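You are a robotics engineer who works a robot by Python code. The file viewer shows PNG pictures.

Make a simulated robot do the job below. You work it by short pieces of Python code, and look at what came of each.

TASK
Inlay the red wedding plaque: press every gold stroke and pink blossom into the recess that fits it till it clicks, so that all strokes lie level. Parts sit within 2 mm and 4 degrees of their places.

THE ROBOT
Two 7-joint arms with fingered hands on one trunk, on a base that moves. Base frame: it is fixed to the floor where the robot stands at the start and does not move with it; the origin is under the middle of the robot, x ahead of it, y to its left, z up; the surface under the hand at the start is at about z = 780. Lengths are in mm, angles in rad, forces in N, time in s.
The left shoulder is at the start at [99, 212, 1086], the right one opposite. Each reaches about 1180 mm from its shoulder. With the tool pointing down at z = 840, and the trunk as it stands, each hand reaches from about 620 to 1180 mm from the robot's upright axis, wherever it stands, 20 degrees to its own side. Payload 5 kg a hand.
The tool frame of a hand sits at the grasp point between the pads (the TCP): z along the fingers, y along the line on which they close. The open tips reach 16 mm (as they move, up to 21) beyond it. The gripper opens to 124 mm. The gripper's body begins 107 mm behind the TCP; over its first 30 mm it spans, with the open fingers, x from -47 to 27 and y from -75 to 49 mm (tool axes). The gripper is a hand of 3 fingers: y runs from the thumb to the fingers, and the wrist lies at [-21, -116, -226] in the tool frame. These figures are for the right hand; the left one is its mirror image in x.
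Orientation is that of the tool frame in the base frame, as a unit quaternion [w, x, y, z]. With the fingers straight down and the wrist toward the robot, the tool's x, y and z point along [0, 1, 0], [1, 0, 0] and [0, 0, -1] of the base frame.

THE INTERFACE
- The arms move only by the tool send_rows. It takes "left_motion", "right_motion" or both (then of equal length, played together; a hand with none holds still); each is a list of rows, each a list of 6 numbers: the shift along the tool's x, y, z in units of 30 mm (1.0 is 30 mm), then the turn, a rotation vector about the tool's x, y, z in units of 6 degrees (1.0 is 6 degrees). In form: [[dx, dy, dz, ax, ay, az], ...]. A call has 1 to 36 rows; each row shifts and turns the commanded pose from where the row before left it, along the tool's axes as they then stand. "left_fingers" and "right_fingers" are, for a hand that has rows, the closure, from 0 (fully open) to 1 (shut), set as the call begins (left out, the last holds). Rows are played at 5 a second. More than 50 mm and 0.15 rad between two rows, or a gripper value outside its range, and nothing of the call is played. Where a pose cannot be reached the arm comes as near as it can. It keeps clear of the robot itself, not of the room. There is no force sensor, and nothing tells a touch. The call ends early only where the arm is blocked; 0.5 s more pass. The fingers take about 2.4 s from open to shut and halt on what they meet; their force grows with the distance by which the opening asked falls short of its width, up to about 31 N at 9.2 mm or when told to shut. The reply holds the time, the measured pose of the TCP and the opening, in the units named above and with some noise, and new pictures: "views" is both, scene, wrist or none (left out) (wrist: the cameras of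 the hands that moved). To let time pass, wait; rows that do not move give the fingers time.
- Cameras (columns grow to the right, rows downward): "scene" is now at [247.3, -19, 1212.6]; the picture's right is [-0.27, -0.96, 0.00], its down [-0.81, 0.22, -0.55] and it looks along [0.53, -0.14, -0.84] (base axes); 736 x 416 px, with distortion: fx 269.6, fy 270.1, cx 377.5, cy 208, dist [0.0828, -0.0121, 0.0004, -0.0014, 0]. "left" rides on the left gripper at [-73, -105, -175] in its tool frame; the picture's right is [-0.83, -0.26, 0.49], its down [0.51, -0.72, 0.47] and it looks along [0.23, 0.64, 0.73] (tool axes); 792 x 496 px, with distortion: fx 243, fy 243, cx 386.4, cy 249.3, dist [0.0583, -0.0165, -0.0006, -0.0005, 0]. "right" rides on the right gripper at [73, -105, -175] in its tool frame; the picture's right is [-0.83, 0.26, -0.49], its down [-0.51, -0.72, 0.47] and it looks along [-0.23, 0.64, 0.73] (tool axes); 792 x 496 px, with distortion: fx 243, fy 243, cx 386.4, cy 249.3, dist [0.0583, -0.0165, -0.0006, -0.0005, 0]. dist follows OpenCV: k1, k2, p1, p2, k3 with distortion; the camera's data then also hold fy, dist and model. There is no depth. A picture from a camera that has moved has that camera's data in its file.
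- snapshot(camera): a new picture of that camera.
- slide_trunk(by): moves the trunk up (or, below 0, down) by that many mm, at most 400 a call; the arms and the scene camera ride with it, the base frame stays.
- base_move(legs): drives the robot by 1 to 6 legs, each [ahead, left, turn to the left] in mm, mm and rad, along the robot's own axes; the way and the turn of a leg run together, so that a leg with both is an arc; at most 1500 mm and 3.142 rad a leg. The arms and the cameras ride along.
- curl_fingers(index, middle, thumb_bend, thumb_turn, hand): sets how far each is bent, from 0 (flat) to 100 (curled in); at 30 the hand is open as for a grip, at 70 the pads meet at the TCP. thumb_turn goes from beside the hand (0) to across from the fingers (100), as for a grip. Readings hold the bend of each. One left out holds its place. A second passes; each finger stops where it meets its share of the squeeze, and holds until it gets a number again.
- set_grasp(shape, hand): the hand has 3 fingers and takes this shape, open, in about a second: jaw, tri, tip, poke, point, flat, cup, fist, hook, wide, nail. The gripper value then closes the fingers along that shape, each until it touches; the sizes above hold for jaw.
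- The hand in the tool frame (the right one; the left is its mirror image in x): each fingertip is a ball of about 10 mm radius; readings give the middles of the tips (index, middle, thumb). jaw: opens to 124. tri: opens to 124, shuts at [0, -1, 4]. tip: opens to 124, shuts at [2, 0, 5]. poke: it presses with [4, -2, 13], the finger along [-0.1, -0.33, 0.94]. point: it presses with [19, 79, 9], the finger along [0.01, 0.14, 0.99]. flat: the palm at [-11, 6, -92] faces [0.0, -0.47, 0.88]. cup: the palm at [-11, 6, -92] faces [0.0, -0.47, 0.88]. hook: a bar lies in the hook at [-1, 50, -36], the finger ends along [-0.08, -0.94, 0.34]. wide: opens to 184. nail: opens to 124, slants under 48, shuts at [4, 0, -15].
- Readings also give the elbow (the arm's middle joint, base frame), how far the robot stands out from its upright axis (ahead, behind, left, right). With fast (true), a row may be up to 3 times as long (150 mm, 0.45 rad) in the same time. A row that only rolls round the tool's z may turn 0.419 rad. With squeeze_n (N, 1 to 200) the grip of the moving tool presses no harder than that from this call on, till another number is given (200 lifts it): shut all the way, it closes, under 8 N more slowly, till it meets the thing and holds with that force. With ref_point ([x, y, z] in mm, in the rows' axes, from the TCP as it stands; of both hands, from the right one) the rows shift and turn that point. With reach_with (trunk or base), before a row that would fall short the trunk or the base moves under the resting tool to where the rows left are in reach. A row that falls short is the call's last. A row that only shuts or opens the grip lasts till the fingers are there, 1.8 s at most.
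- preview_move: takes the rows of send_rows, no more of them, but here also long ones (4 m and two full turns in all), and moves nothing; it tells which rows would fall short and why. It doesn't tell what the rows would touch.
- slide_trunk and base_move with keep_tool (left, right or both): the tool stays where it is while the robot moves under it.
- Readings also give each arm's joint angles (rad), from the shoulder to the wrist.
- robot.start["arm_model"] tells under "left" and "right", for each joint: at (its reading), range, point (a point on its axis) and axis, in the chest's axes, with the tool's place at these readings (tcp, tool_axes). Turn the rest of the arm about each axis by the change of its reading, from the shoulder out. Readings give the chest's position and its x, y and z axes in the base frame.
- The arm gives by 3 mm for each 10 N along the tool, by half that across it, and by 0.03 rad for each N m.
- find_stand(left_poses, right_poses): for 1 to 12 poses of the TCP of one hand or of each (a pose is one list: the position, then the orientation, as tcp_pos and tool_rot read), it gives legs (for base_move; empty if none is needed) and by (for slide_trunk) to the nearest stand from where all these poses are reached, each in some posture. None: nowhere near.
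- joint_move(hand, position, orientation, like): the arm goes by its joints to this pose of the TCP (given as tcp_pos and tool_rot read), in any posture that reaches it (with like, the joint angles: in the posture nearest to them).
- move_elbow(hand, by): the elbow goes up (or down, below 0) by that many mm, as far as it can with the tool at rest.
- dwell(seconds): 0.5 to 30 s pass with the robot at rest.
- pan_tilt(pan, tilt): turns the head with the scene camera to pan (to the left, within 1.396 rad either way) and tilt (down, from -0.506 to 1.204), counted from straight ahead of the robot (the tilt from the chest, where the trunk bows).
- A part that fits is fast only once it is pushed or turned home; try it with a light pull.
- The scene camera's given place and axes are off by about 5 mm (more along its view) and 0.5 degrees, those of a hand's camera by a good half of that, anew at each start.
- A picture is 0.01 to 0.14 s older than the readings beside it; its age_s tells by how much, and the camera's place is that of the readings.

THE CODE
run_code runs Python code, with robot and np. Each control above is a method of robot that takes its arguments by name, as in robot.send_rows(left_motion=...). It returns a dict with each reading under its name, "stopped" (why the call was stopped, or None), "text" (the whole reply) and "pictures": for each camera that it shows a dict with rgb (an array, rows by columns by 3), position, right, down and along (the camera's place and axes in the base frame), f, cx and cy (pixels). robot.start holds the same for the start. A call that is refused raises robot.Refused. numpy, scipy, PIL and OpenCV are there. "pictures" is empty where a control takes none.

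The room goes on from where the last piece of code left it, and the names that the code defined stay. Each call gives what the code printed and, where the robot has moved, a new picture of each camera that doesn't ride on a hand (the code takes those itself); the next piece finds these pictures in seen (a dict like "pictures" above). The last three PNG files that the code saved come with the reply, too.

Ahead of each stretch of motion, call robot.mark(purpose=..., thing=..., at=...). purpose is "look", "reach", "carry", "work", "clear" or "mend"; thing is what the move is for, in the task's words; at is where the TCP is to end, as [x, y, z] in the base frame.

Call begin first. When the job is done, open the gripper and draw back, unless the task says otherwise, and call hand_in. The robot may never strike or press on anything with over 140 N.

Request:
begin()

```text
The code runs in /workdir/runs/start0.
clock: 0.0
left_tcp_pos: [703.1, 6.8, 1070.4]
left_tool_rot: [0.0, 0.706, 0.708, -0.001]
left_width: 123.7
left_shape: jaw
left_bend: [30.0, 30.0, 30.0, 97.0]
left_fingertips: [[-9.2, 70.2, 3.3], [16.4, 71.7, 5.7], [0.0, -71.6, 1.7]]
left_joint angles: [2.07, 0.449, -0.929, 1.988, 0.983, -2.011, 1.175]
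left_elbow: [540.3, 394.5, 1050.2]
right_tcp_pos: [563.4, -422.5, 1035.9]
right_tool_rot: [0.0, 0.707, 0.707, 0.001]
right_width: 123.6
right_shape: jaw
right_bend: [30.0, 30.0, 30.0, 97.0]
right_fingertips: [[9.6, 70.5, 3.9], [-16.2, 71.7, 5.4], [-0.2, -72.1, 1.6]]
right_joint angles: [1.025, 2.028, -0.195, 2.272, 1.644, -0.937, 0.691]
right_elbow: [55.7, -642.5, 1285.9]
trunk travel left (down, up): [-275.0, 288.0]
robot x, y, heading: [-2.3, -0.8, -0.004]
stands out: [799.0, 297.0, 483.0, 739.0]
chest position: [83.1, 0.4, 1098.9]
chest axes: [[0.8074, 0.0, -0.59], [0.0, 1.0, 0.0], [0.59, 0.0, 0.8074]]
head pan, tilt: [-0.269, 0.993]
at 0 s; pictures: scene
```

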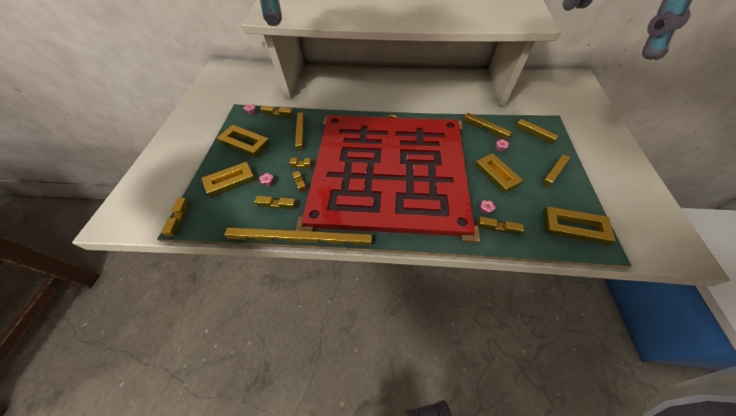

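```python
import cv2, json
from PIL import Image
s=robot.start
print(s.keys())
print(s['text'])
p=s['pictures']['scene']
print({k:v for k,v in p.items() if k!='rgb'})
im=p['rgb']
Image.fromarray(im).save('scene0.png')
c=im[85:285,140:650]
Image.fromarray(cv2.resize(c,None,fx=3.5,fy=3.5,interpolation=cv2.INTER_CUBIC)).save('scene0z.png')
print(json.dumps(s['arm_model'])[:3000])
```

```text
dict_keys(['stopped', 'text', 'clock', 'left_tcp_pos', 'left_tool_rot', 'left_width', 'left_shape', 'left_bend', 'left_fingertips', 'left_joint angles', 'left_elbow', 'right_tcp_pos', 'right_tool_rot', 'right_width', 'right_shape', 'right_bend', 'right_fingertips', 'right_joint angles', 'right_elbow', 'trunk travel left (down, up)', 'robot x, y, heading', 'stands out', 'chest position', 'chest axes', 'head pan, tilt', 'pictures', 'arm_model'])
clock: 0.0
left_tcp_pos: [703.1, 6.8, 1070.4]
left_tool_rot: [0.0, 0.706, 0.708, -0.001]
left_width: 123.7
left_shape: jaw
left_bend: [30.0, 30.0, 30.0, 97.0]
left_fingertips: [[-9.2, 70.2, 3.3], [16.4, 71.7, 5.7], [0.0, -71.6, 1.7]]
left_joint angles: [2.07, 0.449, -0.929, 1.988, 0.983, -2.011, 1.175]
left_elbow: [540.3, 394.5, 1050.2]
right_tcp_pos: [563.4, -422.5, 1035.9]
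right_tool_rot: [0.0, 0.707, 0.707, 0.001]
right_width: 123.6
right_shape: jaw
right_bend: [30.0, 30.0, 30.0, 97.0]
right_fingertips: [[9.6, 70.5, 3.9], [-16.2, 71.7, 5.4], [-0.2, -72.1, 1.6]]
right_joint angles: [1.025, 2.028, -0.195, 2.272, 1.644, -0.937, 0.691]
right_elbow: [55.7, -642.5, 1285.9]
trunk travel left (down, up): [-275.0, 288.0]
robot x, y, heading: [-2.3, -0.8, -0.004]
stands out: [799.0, 297.0, 483.0, 739.0]
chest position: [83.1, 0.4, 1098.9]
chest axes: [[0.8074, 0.0, -0.59], [0.0, 1.0, 0.0], [0.59, 0.0, 0.8074]]
head pan, tilt: [-0.269, 0.993]
{'position': array([ 247.3,  -19. , 1212.6]), 'right': array([-0.265 , -0.9643,  0.    ]), 'down': array([-0.808 ,  0.222 , -0.5458]), 'along': array([ 0.5263, -0.1446, -0.8379]), 'f': 269.6, 'cx': 377.5, 'cy': 208.0, 'fy': 270.1, 'dist': array([ 0.0828, -0.0121,  0.0004, -0.0014,  0.    ]), 'model': 'radial', 'age_s': 0.04}
{"left": {"at": [2.07048, 0.44855, -0.92782, 1.98845, 0.98245, -2.0101, 1.17496], "range": [[-1.15192, 2.96706], [-0.40143, 2.56563], [-2.56563, 2.56563], [0.03491, 2.51327], [-2.86234, 2.86234], [-2.00713, 2.00713], [-3.00197, 3.00197]], "point": [[20.0, 127.9, 0.0], [20.0, 211.7, 0.0], [133.5, 274.0, 62.0], [399.0, 393.3, 231.5], [382.1, 279.0, 320.4], [290.5, 28.3, 457.9], [343.1, 28.3, 442.0]], "axis": [[0.0, -1.0, 0.0], [-0.4792, 0.0, 0.8777], [-0.7909, -0.4336, -0.4318], [0.6117, -0.5403, -0.5778], [0.305, 0.835, -0.4579], [-0.2676, -0.3863, -0.8827], [-0.9569, -0.0006, 0.2904]], "slides": [false, false, false, false, false, false, false], "tcp": [517.0, 7.0, 344.0], "tool_axes": [[-0.0008, 1.0, -0.0006], [0.8078, 0.001, 0.5895], [0.5895, 0.0, -0.8078]]}, "right": {"at": [1.02416, 2.02772, -0.19513, 2.27207, 1.64427, -0.93777, 0.6915], "range": [[-1.15192, 2.96706], [-0.40143, 2.56563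], [-2.56563, 2.56563], [0.03491, 2.51327], [-2.86234, 2.86234], [-2.00713, 2.00713], [-3.00197, 3.00197]], "point": [[20.0, -128.0, 0.0], [20.0, -211.7, 0.0], [-34.1, -340.5, 32.9], [-136.7, -644.1, 136.6], [-26.3, -598.2, 220.0], [197.9, -443.9, 347.1], [250.5, -444.0, 331.1]], "axis": [[0.0, -1.0, 0.0], [-0.5199, 0.0, -0.8542], [-0.3769, -0.8974, 0.2294], [-0.6513, 0.4328, 0.6233], [0.7464, 0.5136, 0.4232], [0.1844, -0.7707, 0.61], [0.9571, -0.0003, -0.2897]], "slides": [false, false, false, false, false, false, false], "tcp": [424.4, -422.6, 233.3], "tool_axes": [[0.0005, 1.0, 0.0005], [0.8074, -0.0006, 0.59], [0.59, 0.0001, -0.8074]]}}
at 0 s; pictures: scene0.png, scene0z.png
```

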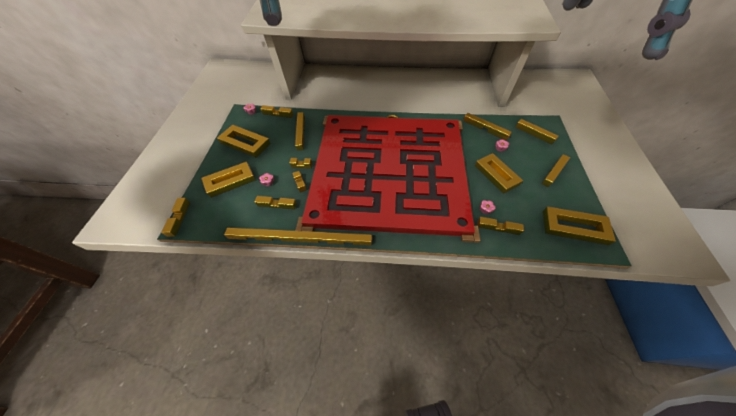

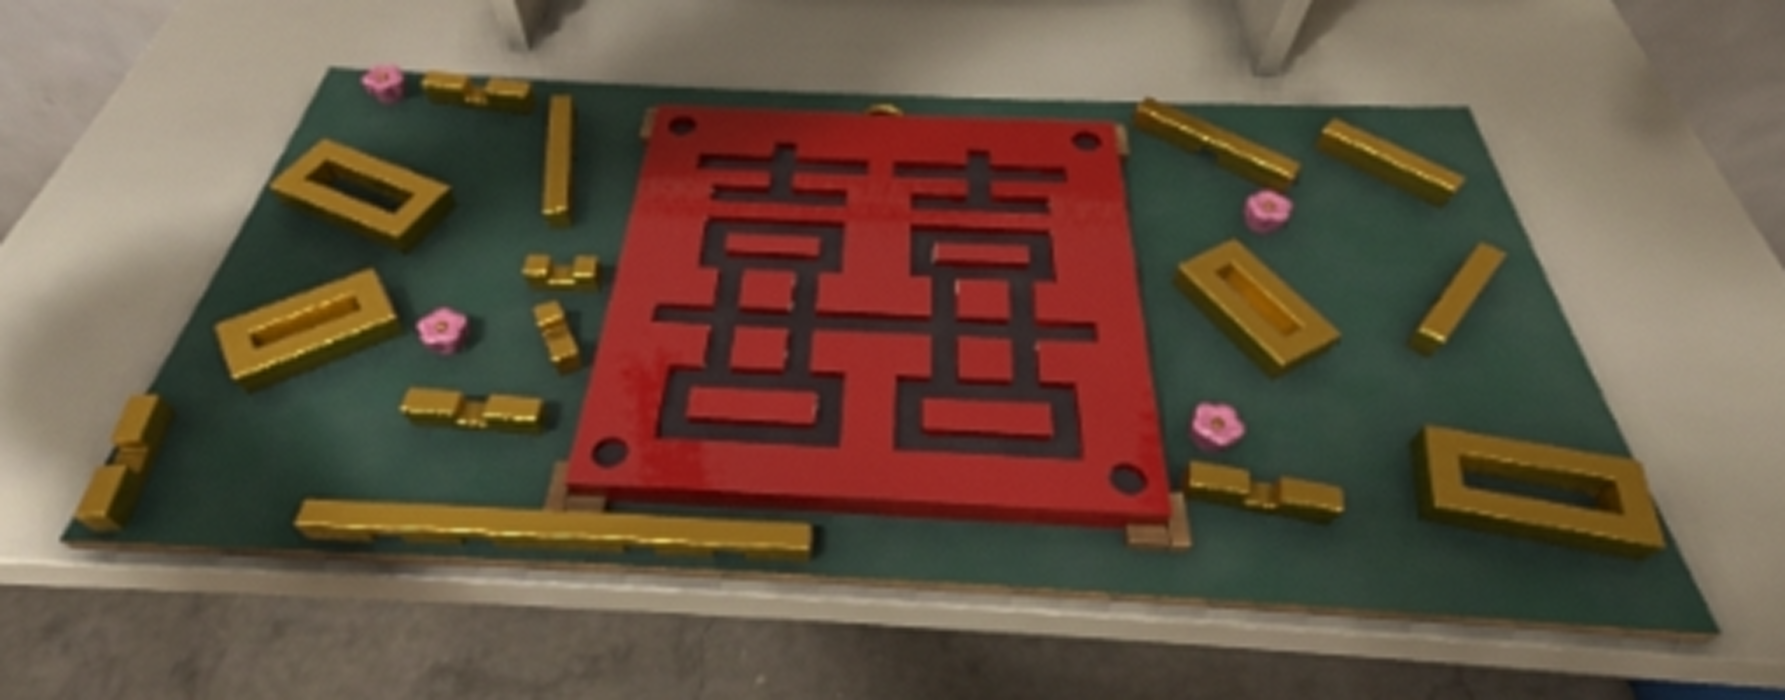

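```python
from scipy.spatial.transform import Rotation as Rot
def K_of(p):
    return np.array([[p['f'],0,p['cx']],[0,p.get('fy',p['f']),p['cy']],[0,0,1.]])
def R_of(p):
    R=np.array([p['right'],p['down'],p['along']],float)
    u,_,vt=np.linalg.svd(R); return u@vt
def proj(p,P):
    P=np.asarray(P,float).reshape(-1,3)
    c=(P-np.asarray(p['position']))@R_of(p).T
    x=c[:,0]/c[:,2]; y=c[:,1]/c[:,2]
    k1,k2,p1,p2,k3=p['dist']
    r2=x*x+y*y; d=1+k1*r2+k2*r2*r2+k3*r2**3
    xd=x*d+2*p1*x*y+p2*(r2+2*x*x); yd=y*d+p1*(r2+2*y*y)+2*p2*x*y
    return np.stack([p['f']*xd+p['cx'],p.get('fy',p['f'])*yd+p['cy']],1)
def rays(p,uv):
    uv=np.asarray(uv,float).reshape(-1,1,2)
    n=cv2.undistortPointsIter(uv,K_of(p),np.array(p['dist'],float),None,None,(cv2.TERM_CRITERIA_COUNT|cv2.TERM_CRITERIA_EPS,50,1e-9)).reshape(-1,2)
    d=np.c_[n,np.ones(len(n))]@R_of(p)
    return d/np.linalg.norm(d,axis=1,keepdims=True)
def unproj(p,uv,z):
    d=rays(p,uv); o=np.asarray(p['position'],float)
    t=(z-o[2])/d[:,2]
    return o+d*t[:,None]
def ortho(p,z,x0,x1,y0,y1,s=2.0,img=None):
    # image: up = +x, left = +y
    H=int((x1-x0)*s); W=int((y1-y0)*s)
    xs=x1-(np.arange(H)+0.5)/s; ys=y1-(np.arange(W)+0.5)/s
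    X,Y=np.meshgrid(xs,ys,indexing='ij')
    P=np.stack([X,Y,np.full_like(X,z)],-1).reshape(-1,3)
    uv=proj(p,P)
    c=(P-np.asarray(p['position']))@R_of(p).T
    bad=(c[:,2]<=1)|(np.hypot(c[:,0],c[:,1])/np.maximum(c[:,2],1e-6)>2.0)
    uv[bad]=-10
    uv=uv.reshape(H,W,2).astype(np.float32)
    return cv2.remap(p['rgb'] if img is None else img,uv[...,0],uv[...,1],cv2.INTER_CUBIC)
def save(a,n): Image.fromarray(np.clip(a,0,255).astype(np.uint8)).save(n)
L0=robot.snapshot(camera='left'); R0=robot.snapshot(camera='right')
print(L0['text'])
pl0=L0['pictures']['left']; pr0=R0['pictures']['right']
print({k:v for k,v in pl0.items() if k!='rgb'})
print({k:v for k,v in pr0.items() if k!='rgb'})
save(pl0['rgb'],'l0.png'); save(pr0['rgb'],'r0.png')
ps0=p
save(ortho(ps0,795,250,900,-650,450,1.5),'o0.png')
```

```text
taken
{'position': array([ 597. ,  -66.1, 1244.5]), 'right': array([-0.2604, -0.8302, -0.4929]), 'down': array([-0.7225,  0.5062, -0.471 ]), 'along': array([ 0.6405,  0.2334, -0.7316]), 'f': 243.0, 'cx': 386.4, 'cy': 249.3, 'fy': 243.0, 'dist': array([ 0.0583, -0.0165, -0.0006, -0.0005,  0.    ]), 'model': 'radial', 'age_s': 0.025}
{'position': array([ 457.9, -349.4, 1210.3]), 'right': array([ 0.2622, -0.8304,  0.4915]), 'down': array([-0.7215, -0.5069, -0.4717]), 'along': array([ 0.6409, -0.231 , -0.7321]), 'f': 243.0, 'cx': 386.4, 'cy': 249.3, 'fy': 243.0, 'dist': array([ 0.0583, -0.0165, -0.0006, -0.0005,  0.    ]), 'model': 'radial', 'age_s': 0.03}
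at 0 s; pictures: l0.png, r0.png, o0.png
```

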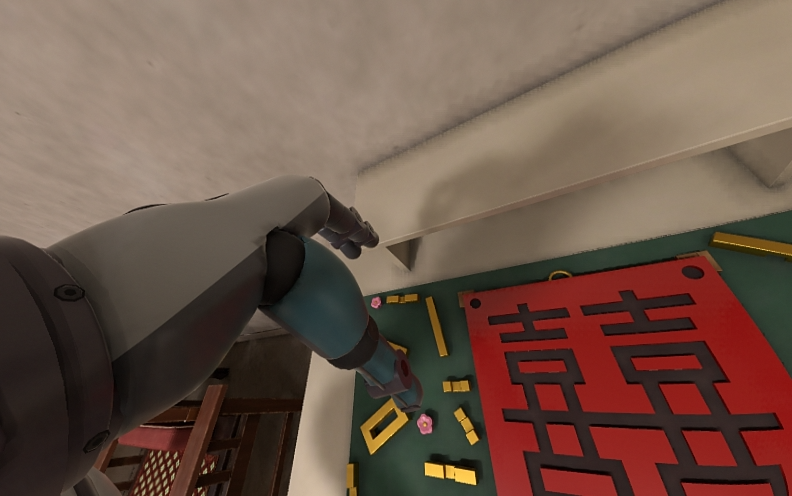

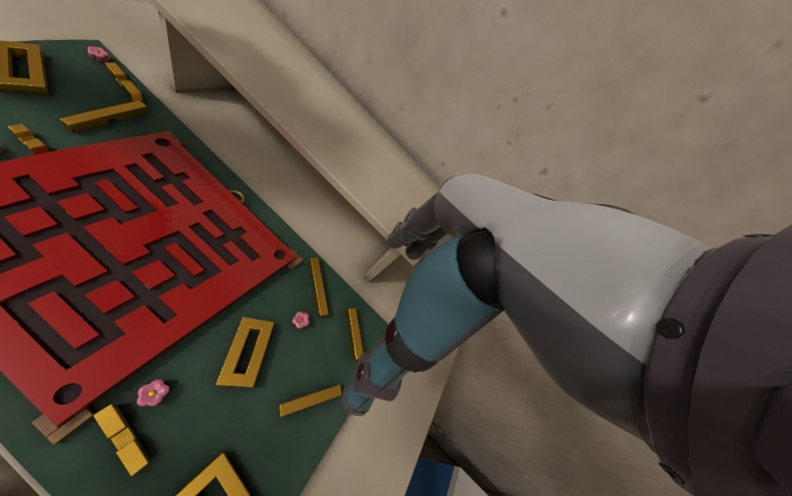

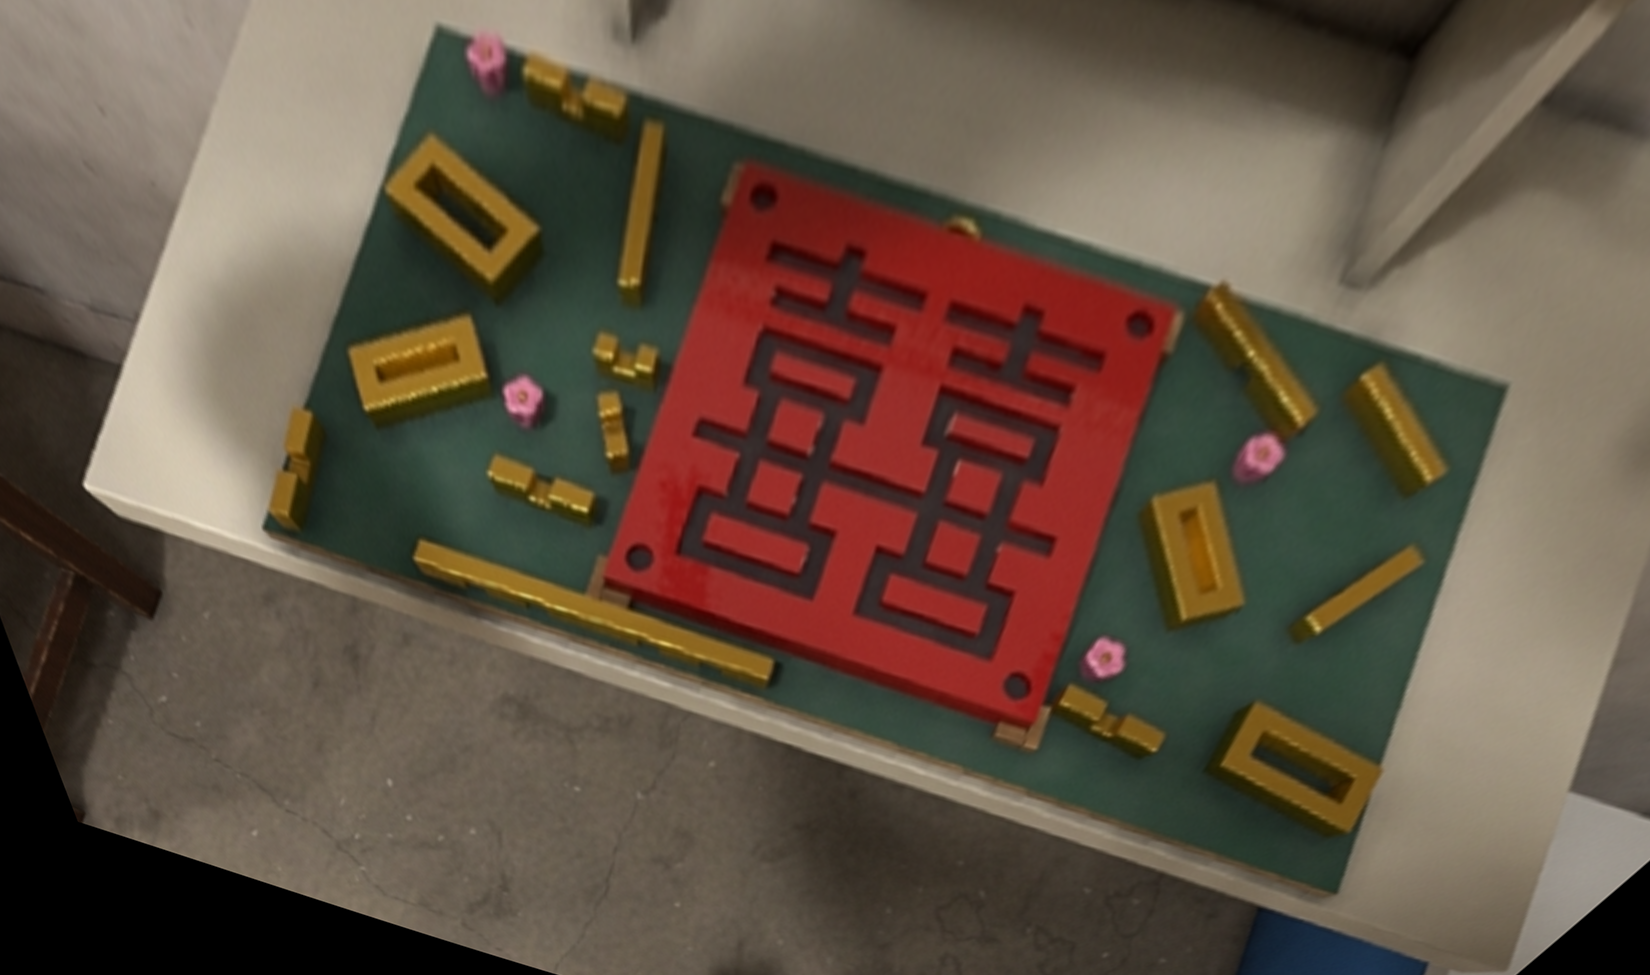

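```python
def avgshot(cam,n=8):
    ps=[robot.snapshot(camera=cam)['pictures'][cam] for i in range(n)]
    q=dict(ps[-1])
    q['rgb']=np.mean([a['rgb'].astype(np.float32) for a in ps],0)
    for k in ['position','right','down','along']:
        q[k]=np.mean([a[k] for a in ps],0)
    q['spread']=np.std([a['position'] for a in ps],0)
    q['noise']=float(np.std(ps[0]['rgb'].astype(float)-q['rgb']))
    return q
S0=avgshot('scene',12); PL0=avgshot('left',12); PR0=avgshot('right',12)
for q in (S0,PL0,PR0): print(q['position'],q['spread'],q['noise'],q['along'])
def zoom(p,u0,v0,u1,v1,s,name,pts=None):
    im=np.clip(p['rgb'],0,255).astype(np.uint8)[v0:v1,u0:u1]
    z=cv2.resize(im,None,fx=s,fy=s,interpolation=cv2.INTER_CUBIC)
    if pts is not None:
        for u,v in pts:
            cv2.circle(z,(int(round((u-u0+.5)*s-.5)),int(round((v-v0+.5)*s-.5))),2,(0,255,255),-1)
    save(z,name); return z
zoom(S0,290,100,490,250,7,'a.png')
zoom(PL0,440,230,792,496,4,'b.png')
zoom(PR0,0,110,330,450,4,'c.png')
```

```text
[ 247.3  -19.  1212.6] [2.84217094e-14 0.00000000e+00 2.27373675e-13] 0.7410318369049418 [ 0.5263 -0.1446 -0.8379]
[ 597.   -66.1 1244.5] [0.00000000e+00 1.42108547e-14 0.00000000e+00] 0.9256019050721307 [ 0.6405  0.2334 -0.7316]
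[ 457.9 -349.4 1210.3] [5.68434189e-14 5.68434189e-14 2.27373675e-13] 0.737697455197285 [ 0.6409 -0.231  -0.7321]
at 0 s; pictures: a.png, b.png, c.png
```

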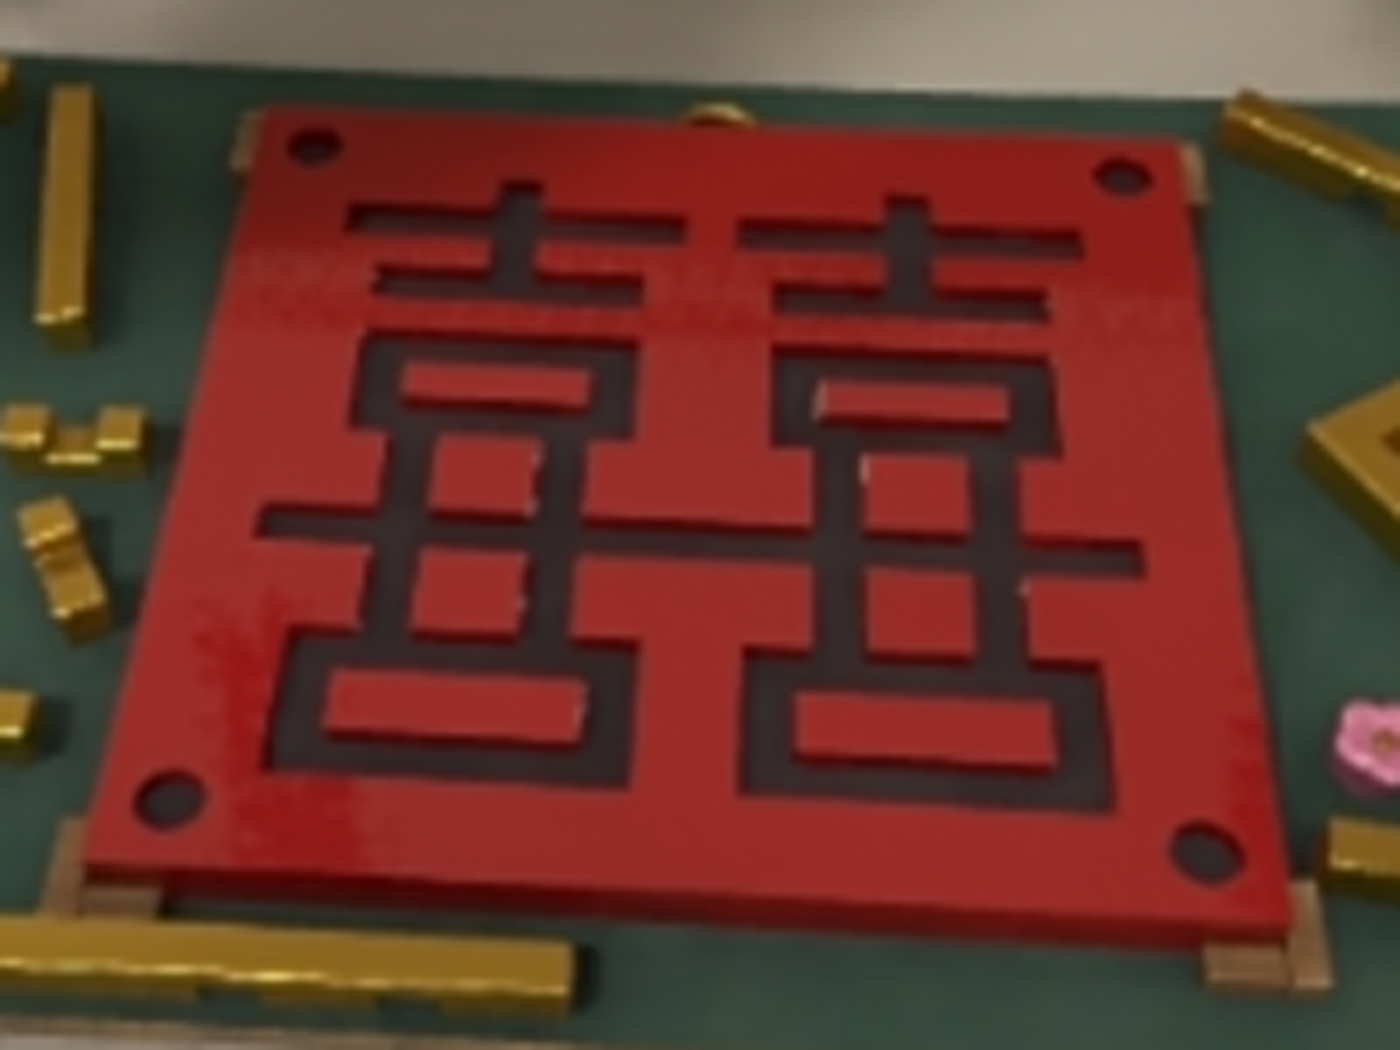

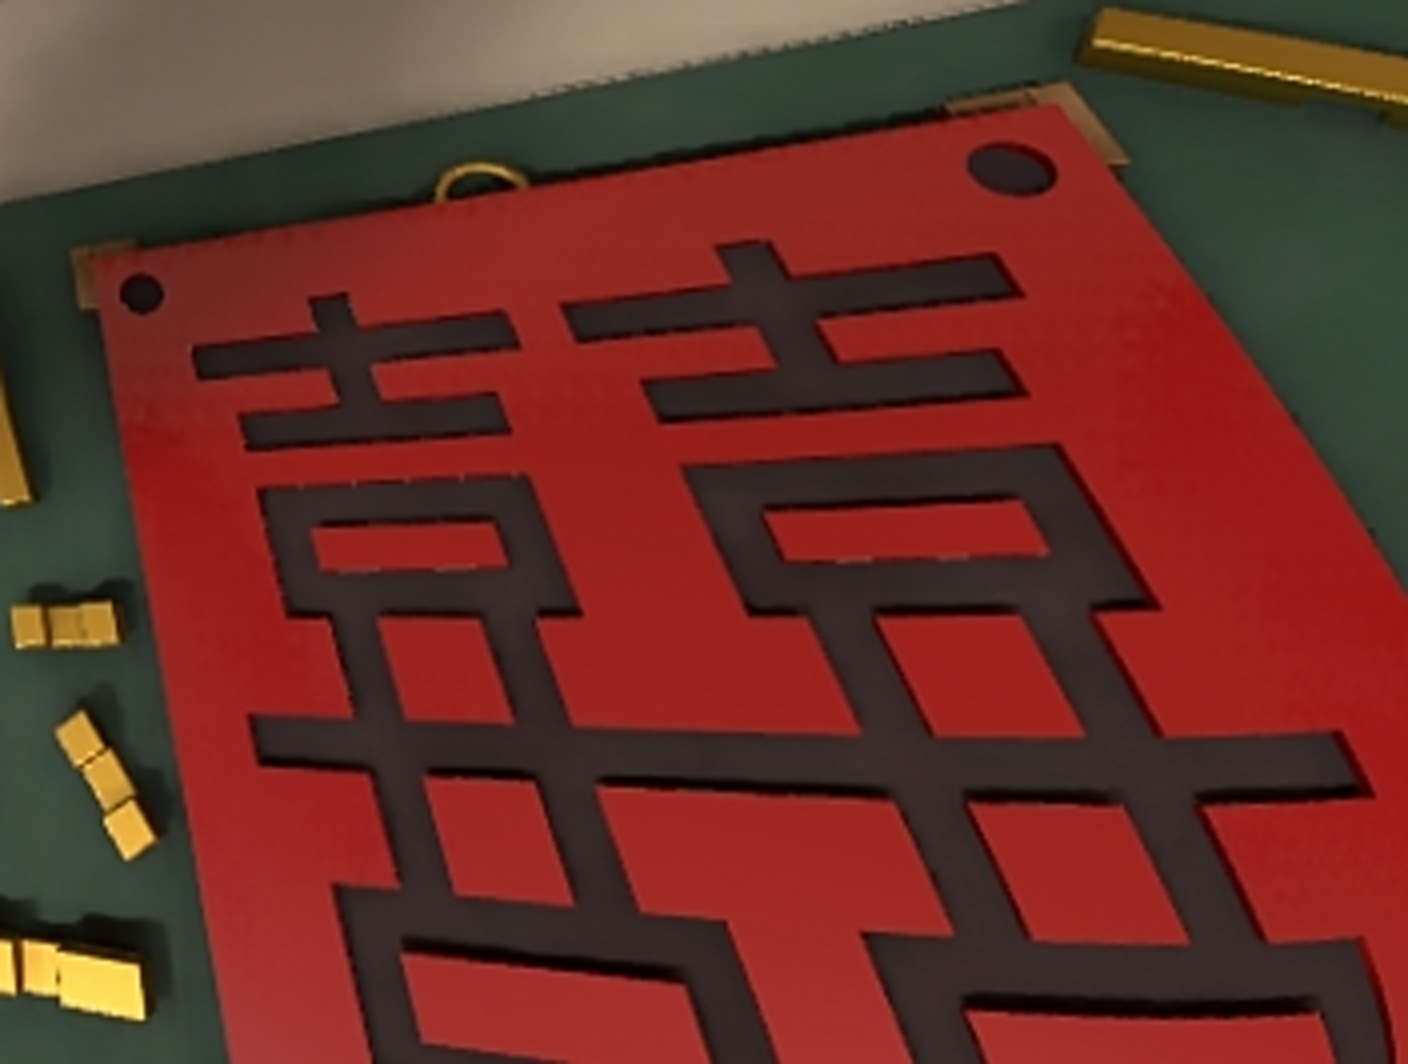

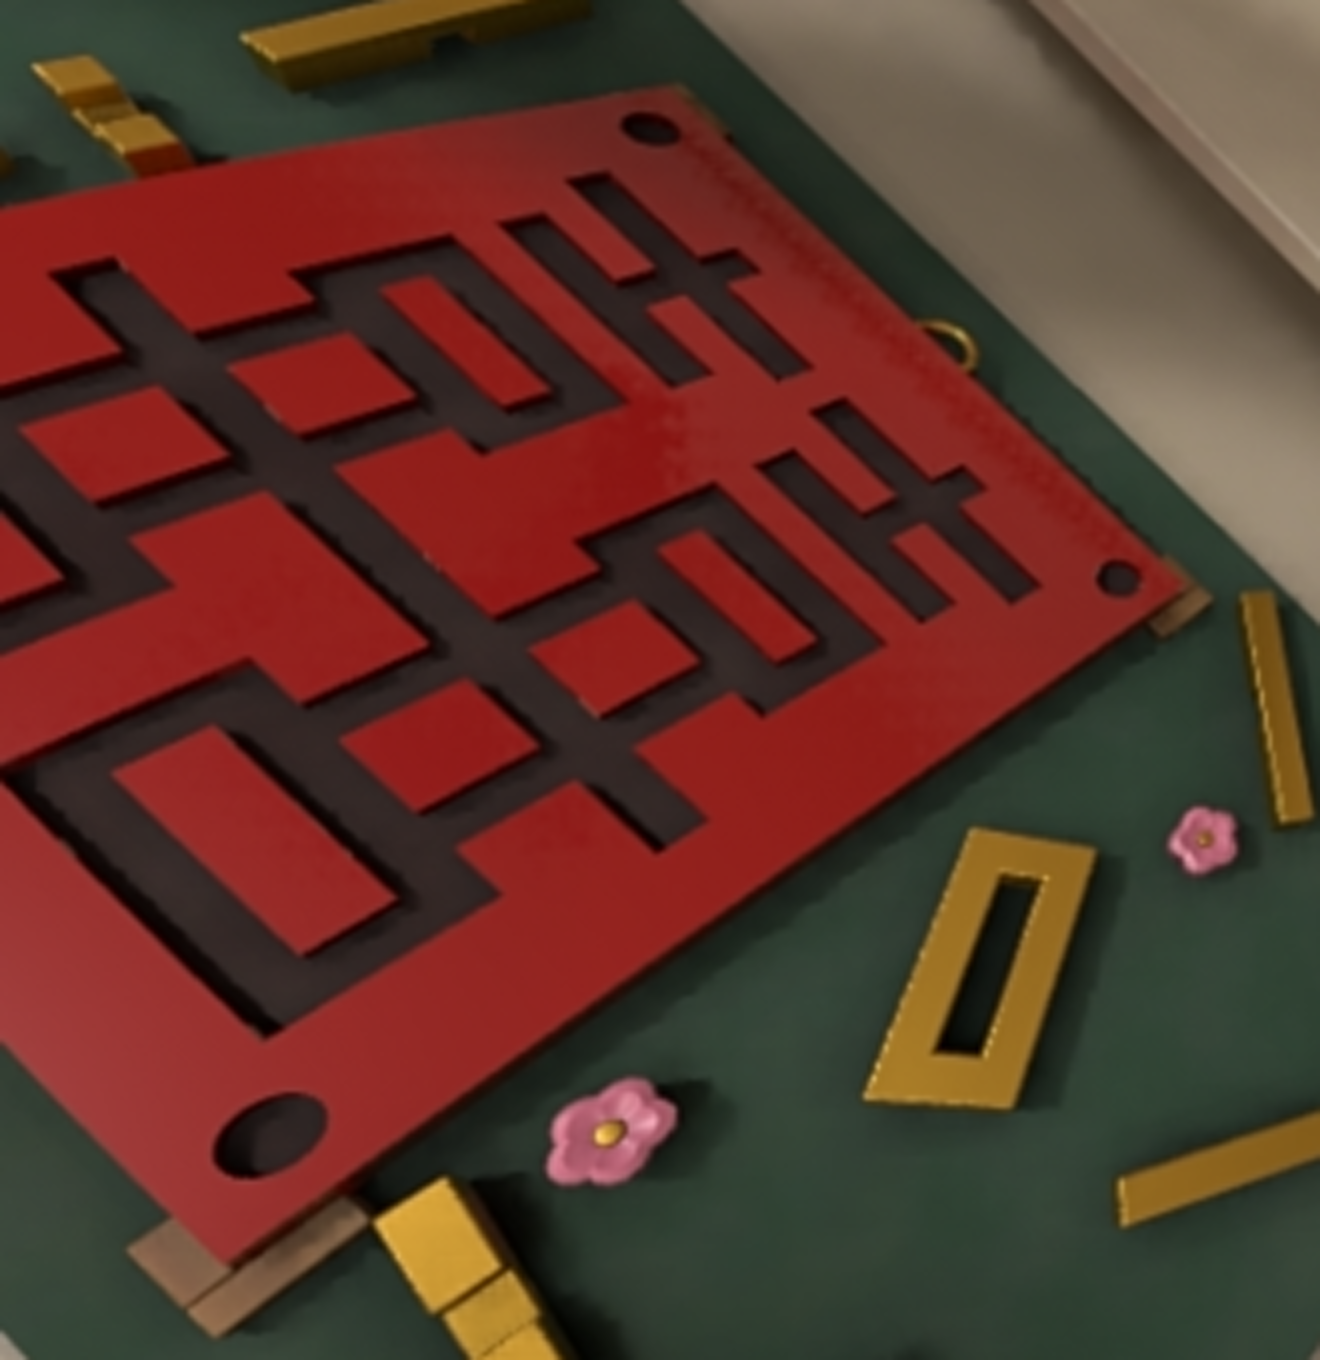

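```python
def fromzoom(u0,v0,s,pts): 
    a=np.array(pts,float); return np.c_[(a[:,0]+.5)/s-.5+u0,(a[:,1]+.5)/s-.5+v0]
def tri(obs):
    A=np.zeros((3,3)); b=np.zeros(3)
    for p,uv in obs:
        d=rays(p,[uv])[0]; M=np.eye(3)-np.outer(d,d); A+=M; b+=M@np.asarray(p['position'])
    X=np.linalg.solve(A,b)
    return X,[np.round(proj(p,X)[0]-uv,2) for p,uv in obs]
sa=fromzoom(290,100,7,[(314,145),(1123,176),(1207,853),(169,799),(1143,543),(345,204),(1082,232)])
lb=fromzoom(440,230,4,[(142,293),(1012,169),(1340,731),(191,346),(997,253)])
rc=fromzoom(0,110,4,[(651,128),(1119,579),(271,1135),(708,820),(609,172),(1042,586)])
print(tri([(S0,sa[0]),(PL0,lb[0]),(PR0,rc[0])]))
print(tri([(S0,sa[1]),(PL0,lb[1]),(PR0,rc[1])]))
print(tri([(S0,sa[2]),(PR0,rc[2])]))
print(tri([(S0,sa[4]),(PL0,lb[2]),(PR0,rc[3])]))
print(tri([(S0,sa[5]),(PL0,lb[3]),(PR0,rc[4])]))
print(tri([(S0,sa[6]),(PL0,lb[4]),(PR0,rc[5])]))
print('hand only')
print(tri([(PL0,lb[0]),(PR0,rc[0])]))
print(tri([(PL0,lb[1]),(PR0,rc[1])]))
print(tri([(PL0,lb[2]),(PR0,rc[3])]))
print(tri([(PL0,lb[3]),(PR0,rc[4])]))
print(tri([(PL0,lb[4]),(PR0,rc[5])]))
```

```text
(array([759.6369834 , -51.50569495, 806.21165717]), [array([-3.27, -0.82]), array([3.84, 1.6 ]), array([3.  , 0.29])])
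(array([ 678.20493389, -300.7469955 ,  802.05515759]), [array([-2.29, -0.11]), array([4.73, 1.78]), array([2.03, 0.02])])
(array([ 434.85901305, -220.70724158,  810.68948746]), [array([0.09, 0.07]), array([ 0.05, -0.22])])
(array([ 535.52554197, -245.54208852,  803.15998261]), [array([-2.33,  0.11]), array([6.07, 3.06]), array([ 3.14, -0.69])])
(array([732.25190462, -56.98782008, 803.56629897]), [array([-2.81, -0.65]), array([3.46, 1.71]), array([3.02, 0.24])])
(array([ 658.60946465, -278.50770113,  801.90848029]), [array([-2.39, -0.31]), array([4.82, 2.05]), array([2.19, 0.26])])
hand only
(array([764.12677344, -45.72950379, 801.04691783]), [array([0.17, 1.74]), array([ 2.05, -0.61])])
(array([ 680.26074848, -298.73155418,  799.73650671]), [array([0.45, 2.  ]), array([ 1.35, -0.81])])
(array([ 536.57210191, -243.55183632,  799.62618007]), [array([1.07, 2.99]), array([ 2.49, -1.32])])
(array([735.61783775, -52.22231057, 799.38456421]), [array([0.19, 1.79]), array([ 2.13, -0.59])])
(array([ 660.55860323, -276.2331126 ,  800.20239552]), [array([0.52, 2.04]), array([ 1.45, -0.82])])
at 0 s; pictures: none, as the robot has not moved
```

```python
def orthoF(p,z,c,th,a0,a1,b0,b1,s=4.0,img=None,interp=cv2.INTER_CUBIC):
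    # local frame: a = right (toward -y), b = up (toward +x), rotated by th ; image x=a, image y=-b
    W=int((a1-a0)*s); H=int((b1-b0)*s)
    A,B=np.meshgrid(a0+(np.arange(W)+.5)/s,b1-(np.arange(H)+.5)/s)
    eb=np.array([np.cos(th),np.sin(th)]); ea=np.array([np.sin(th),-np.cos(th)])
    P=np.stack([c[0]+A*ea[0]+B*eb[0],c[1]+A*ea[1]+B*eb[1],np.full_like(A,z)],-1).reshape(-1,3)
    uv=proj(p,P)
    cc=(P-np.asarray(p['position']))@R_of(p).T
    bad=(cc[:,2]<=1)|(np.hypot(cc[:,0],cc[:,1])/np.maximum(cc[:,2],1e-6)>1.95)
    uv[bad]=-10
    uv=uv.reshape(H,W,2).astype(np.float32)
    return cv2.remap((p['rgb'] if img is None else img).astype(np.float32),uv[...,0],uv[...,1],interp)
def grid(im,a0,a1,b0,b1,s,step=20):
    im=np.clip(im,0,255).astype(np.uint8).copy()
    for a in range(int(np.ceil(a0/step))*step,int(a1)+1,step):
        x=int(round((a-a0)*s)); cv2.line(im,(x,0),(x,10),(255,255,255),1); cv2.putText(im,str(a),(x-12,24),0,0.4,(255,255,255),1)
    for b in range(int(np.ceil(b0/step))*step,int(b1)+1,step):
        y=int(round((b1-b)*s)); cv2.line(im,(0,y),(10,y),(255,255,255),1); cv2.putText(im,str(b),(12,y+4),0,0.4,(255,255,255),1)
    return im
th0=np.radians(-18.35); c0=np.array([603,-131.])
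for n,q in (('a',S0),('b',PL0),('c',PR0)):
    save(grid(orthoF(q,800,c0,th0,-170,170,-170,170,4),-170,170,-170,170,4),n+'.png')
```

```text
at 0 s; pictures: a.png, b.png, c.png
```

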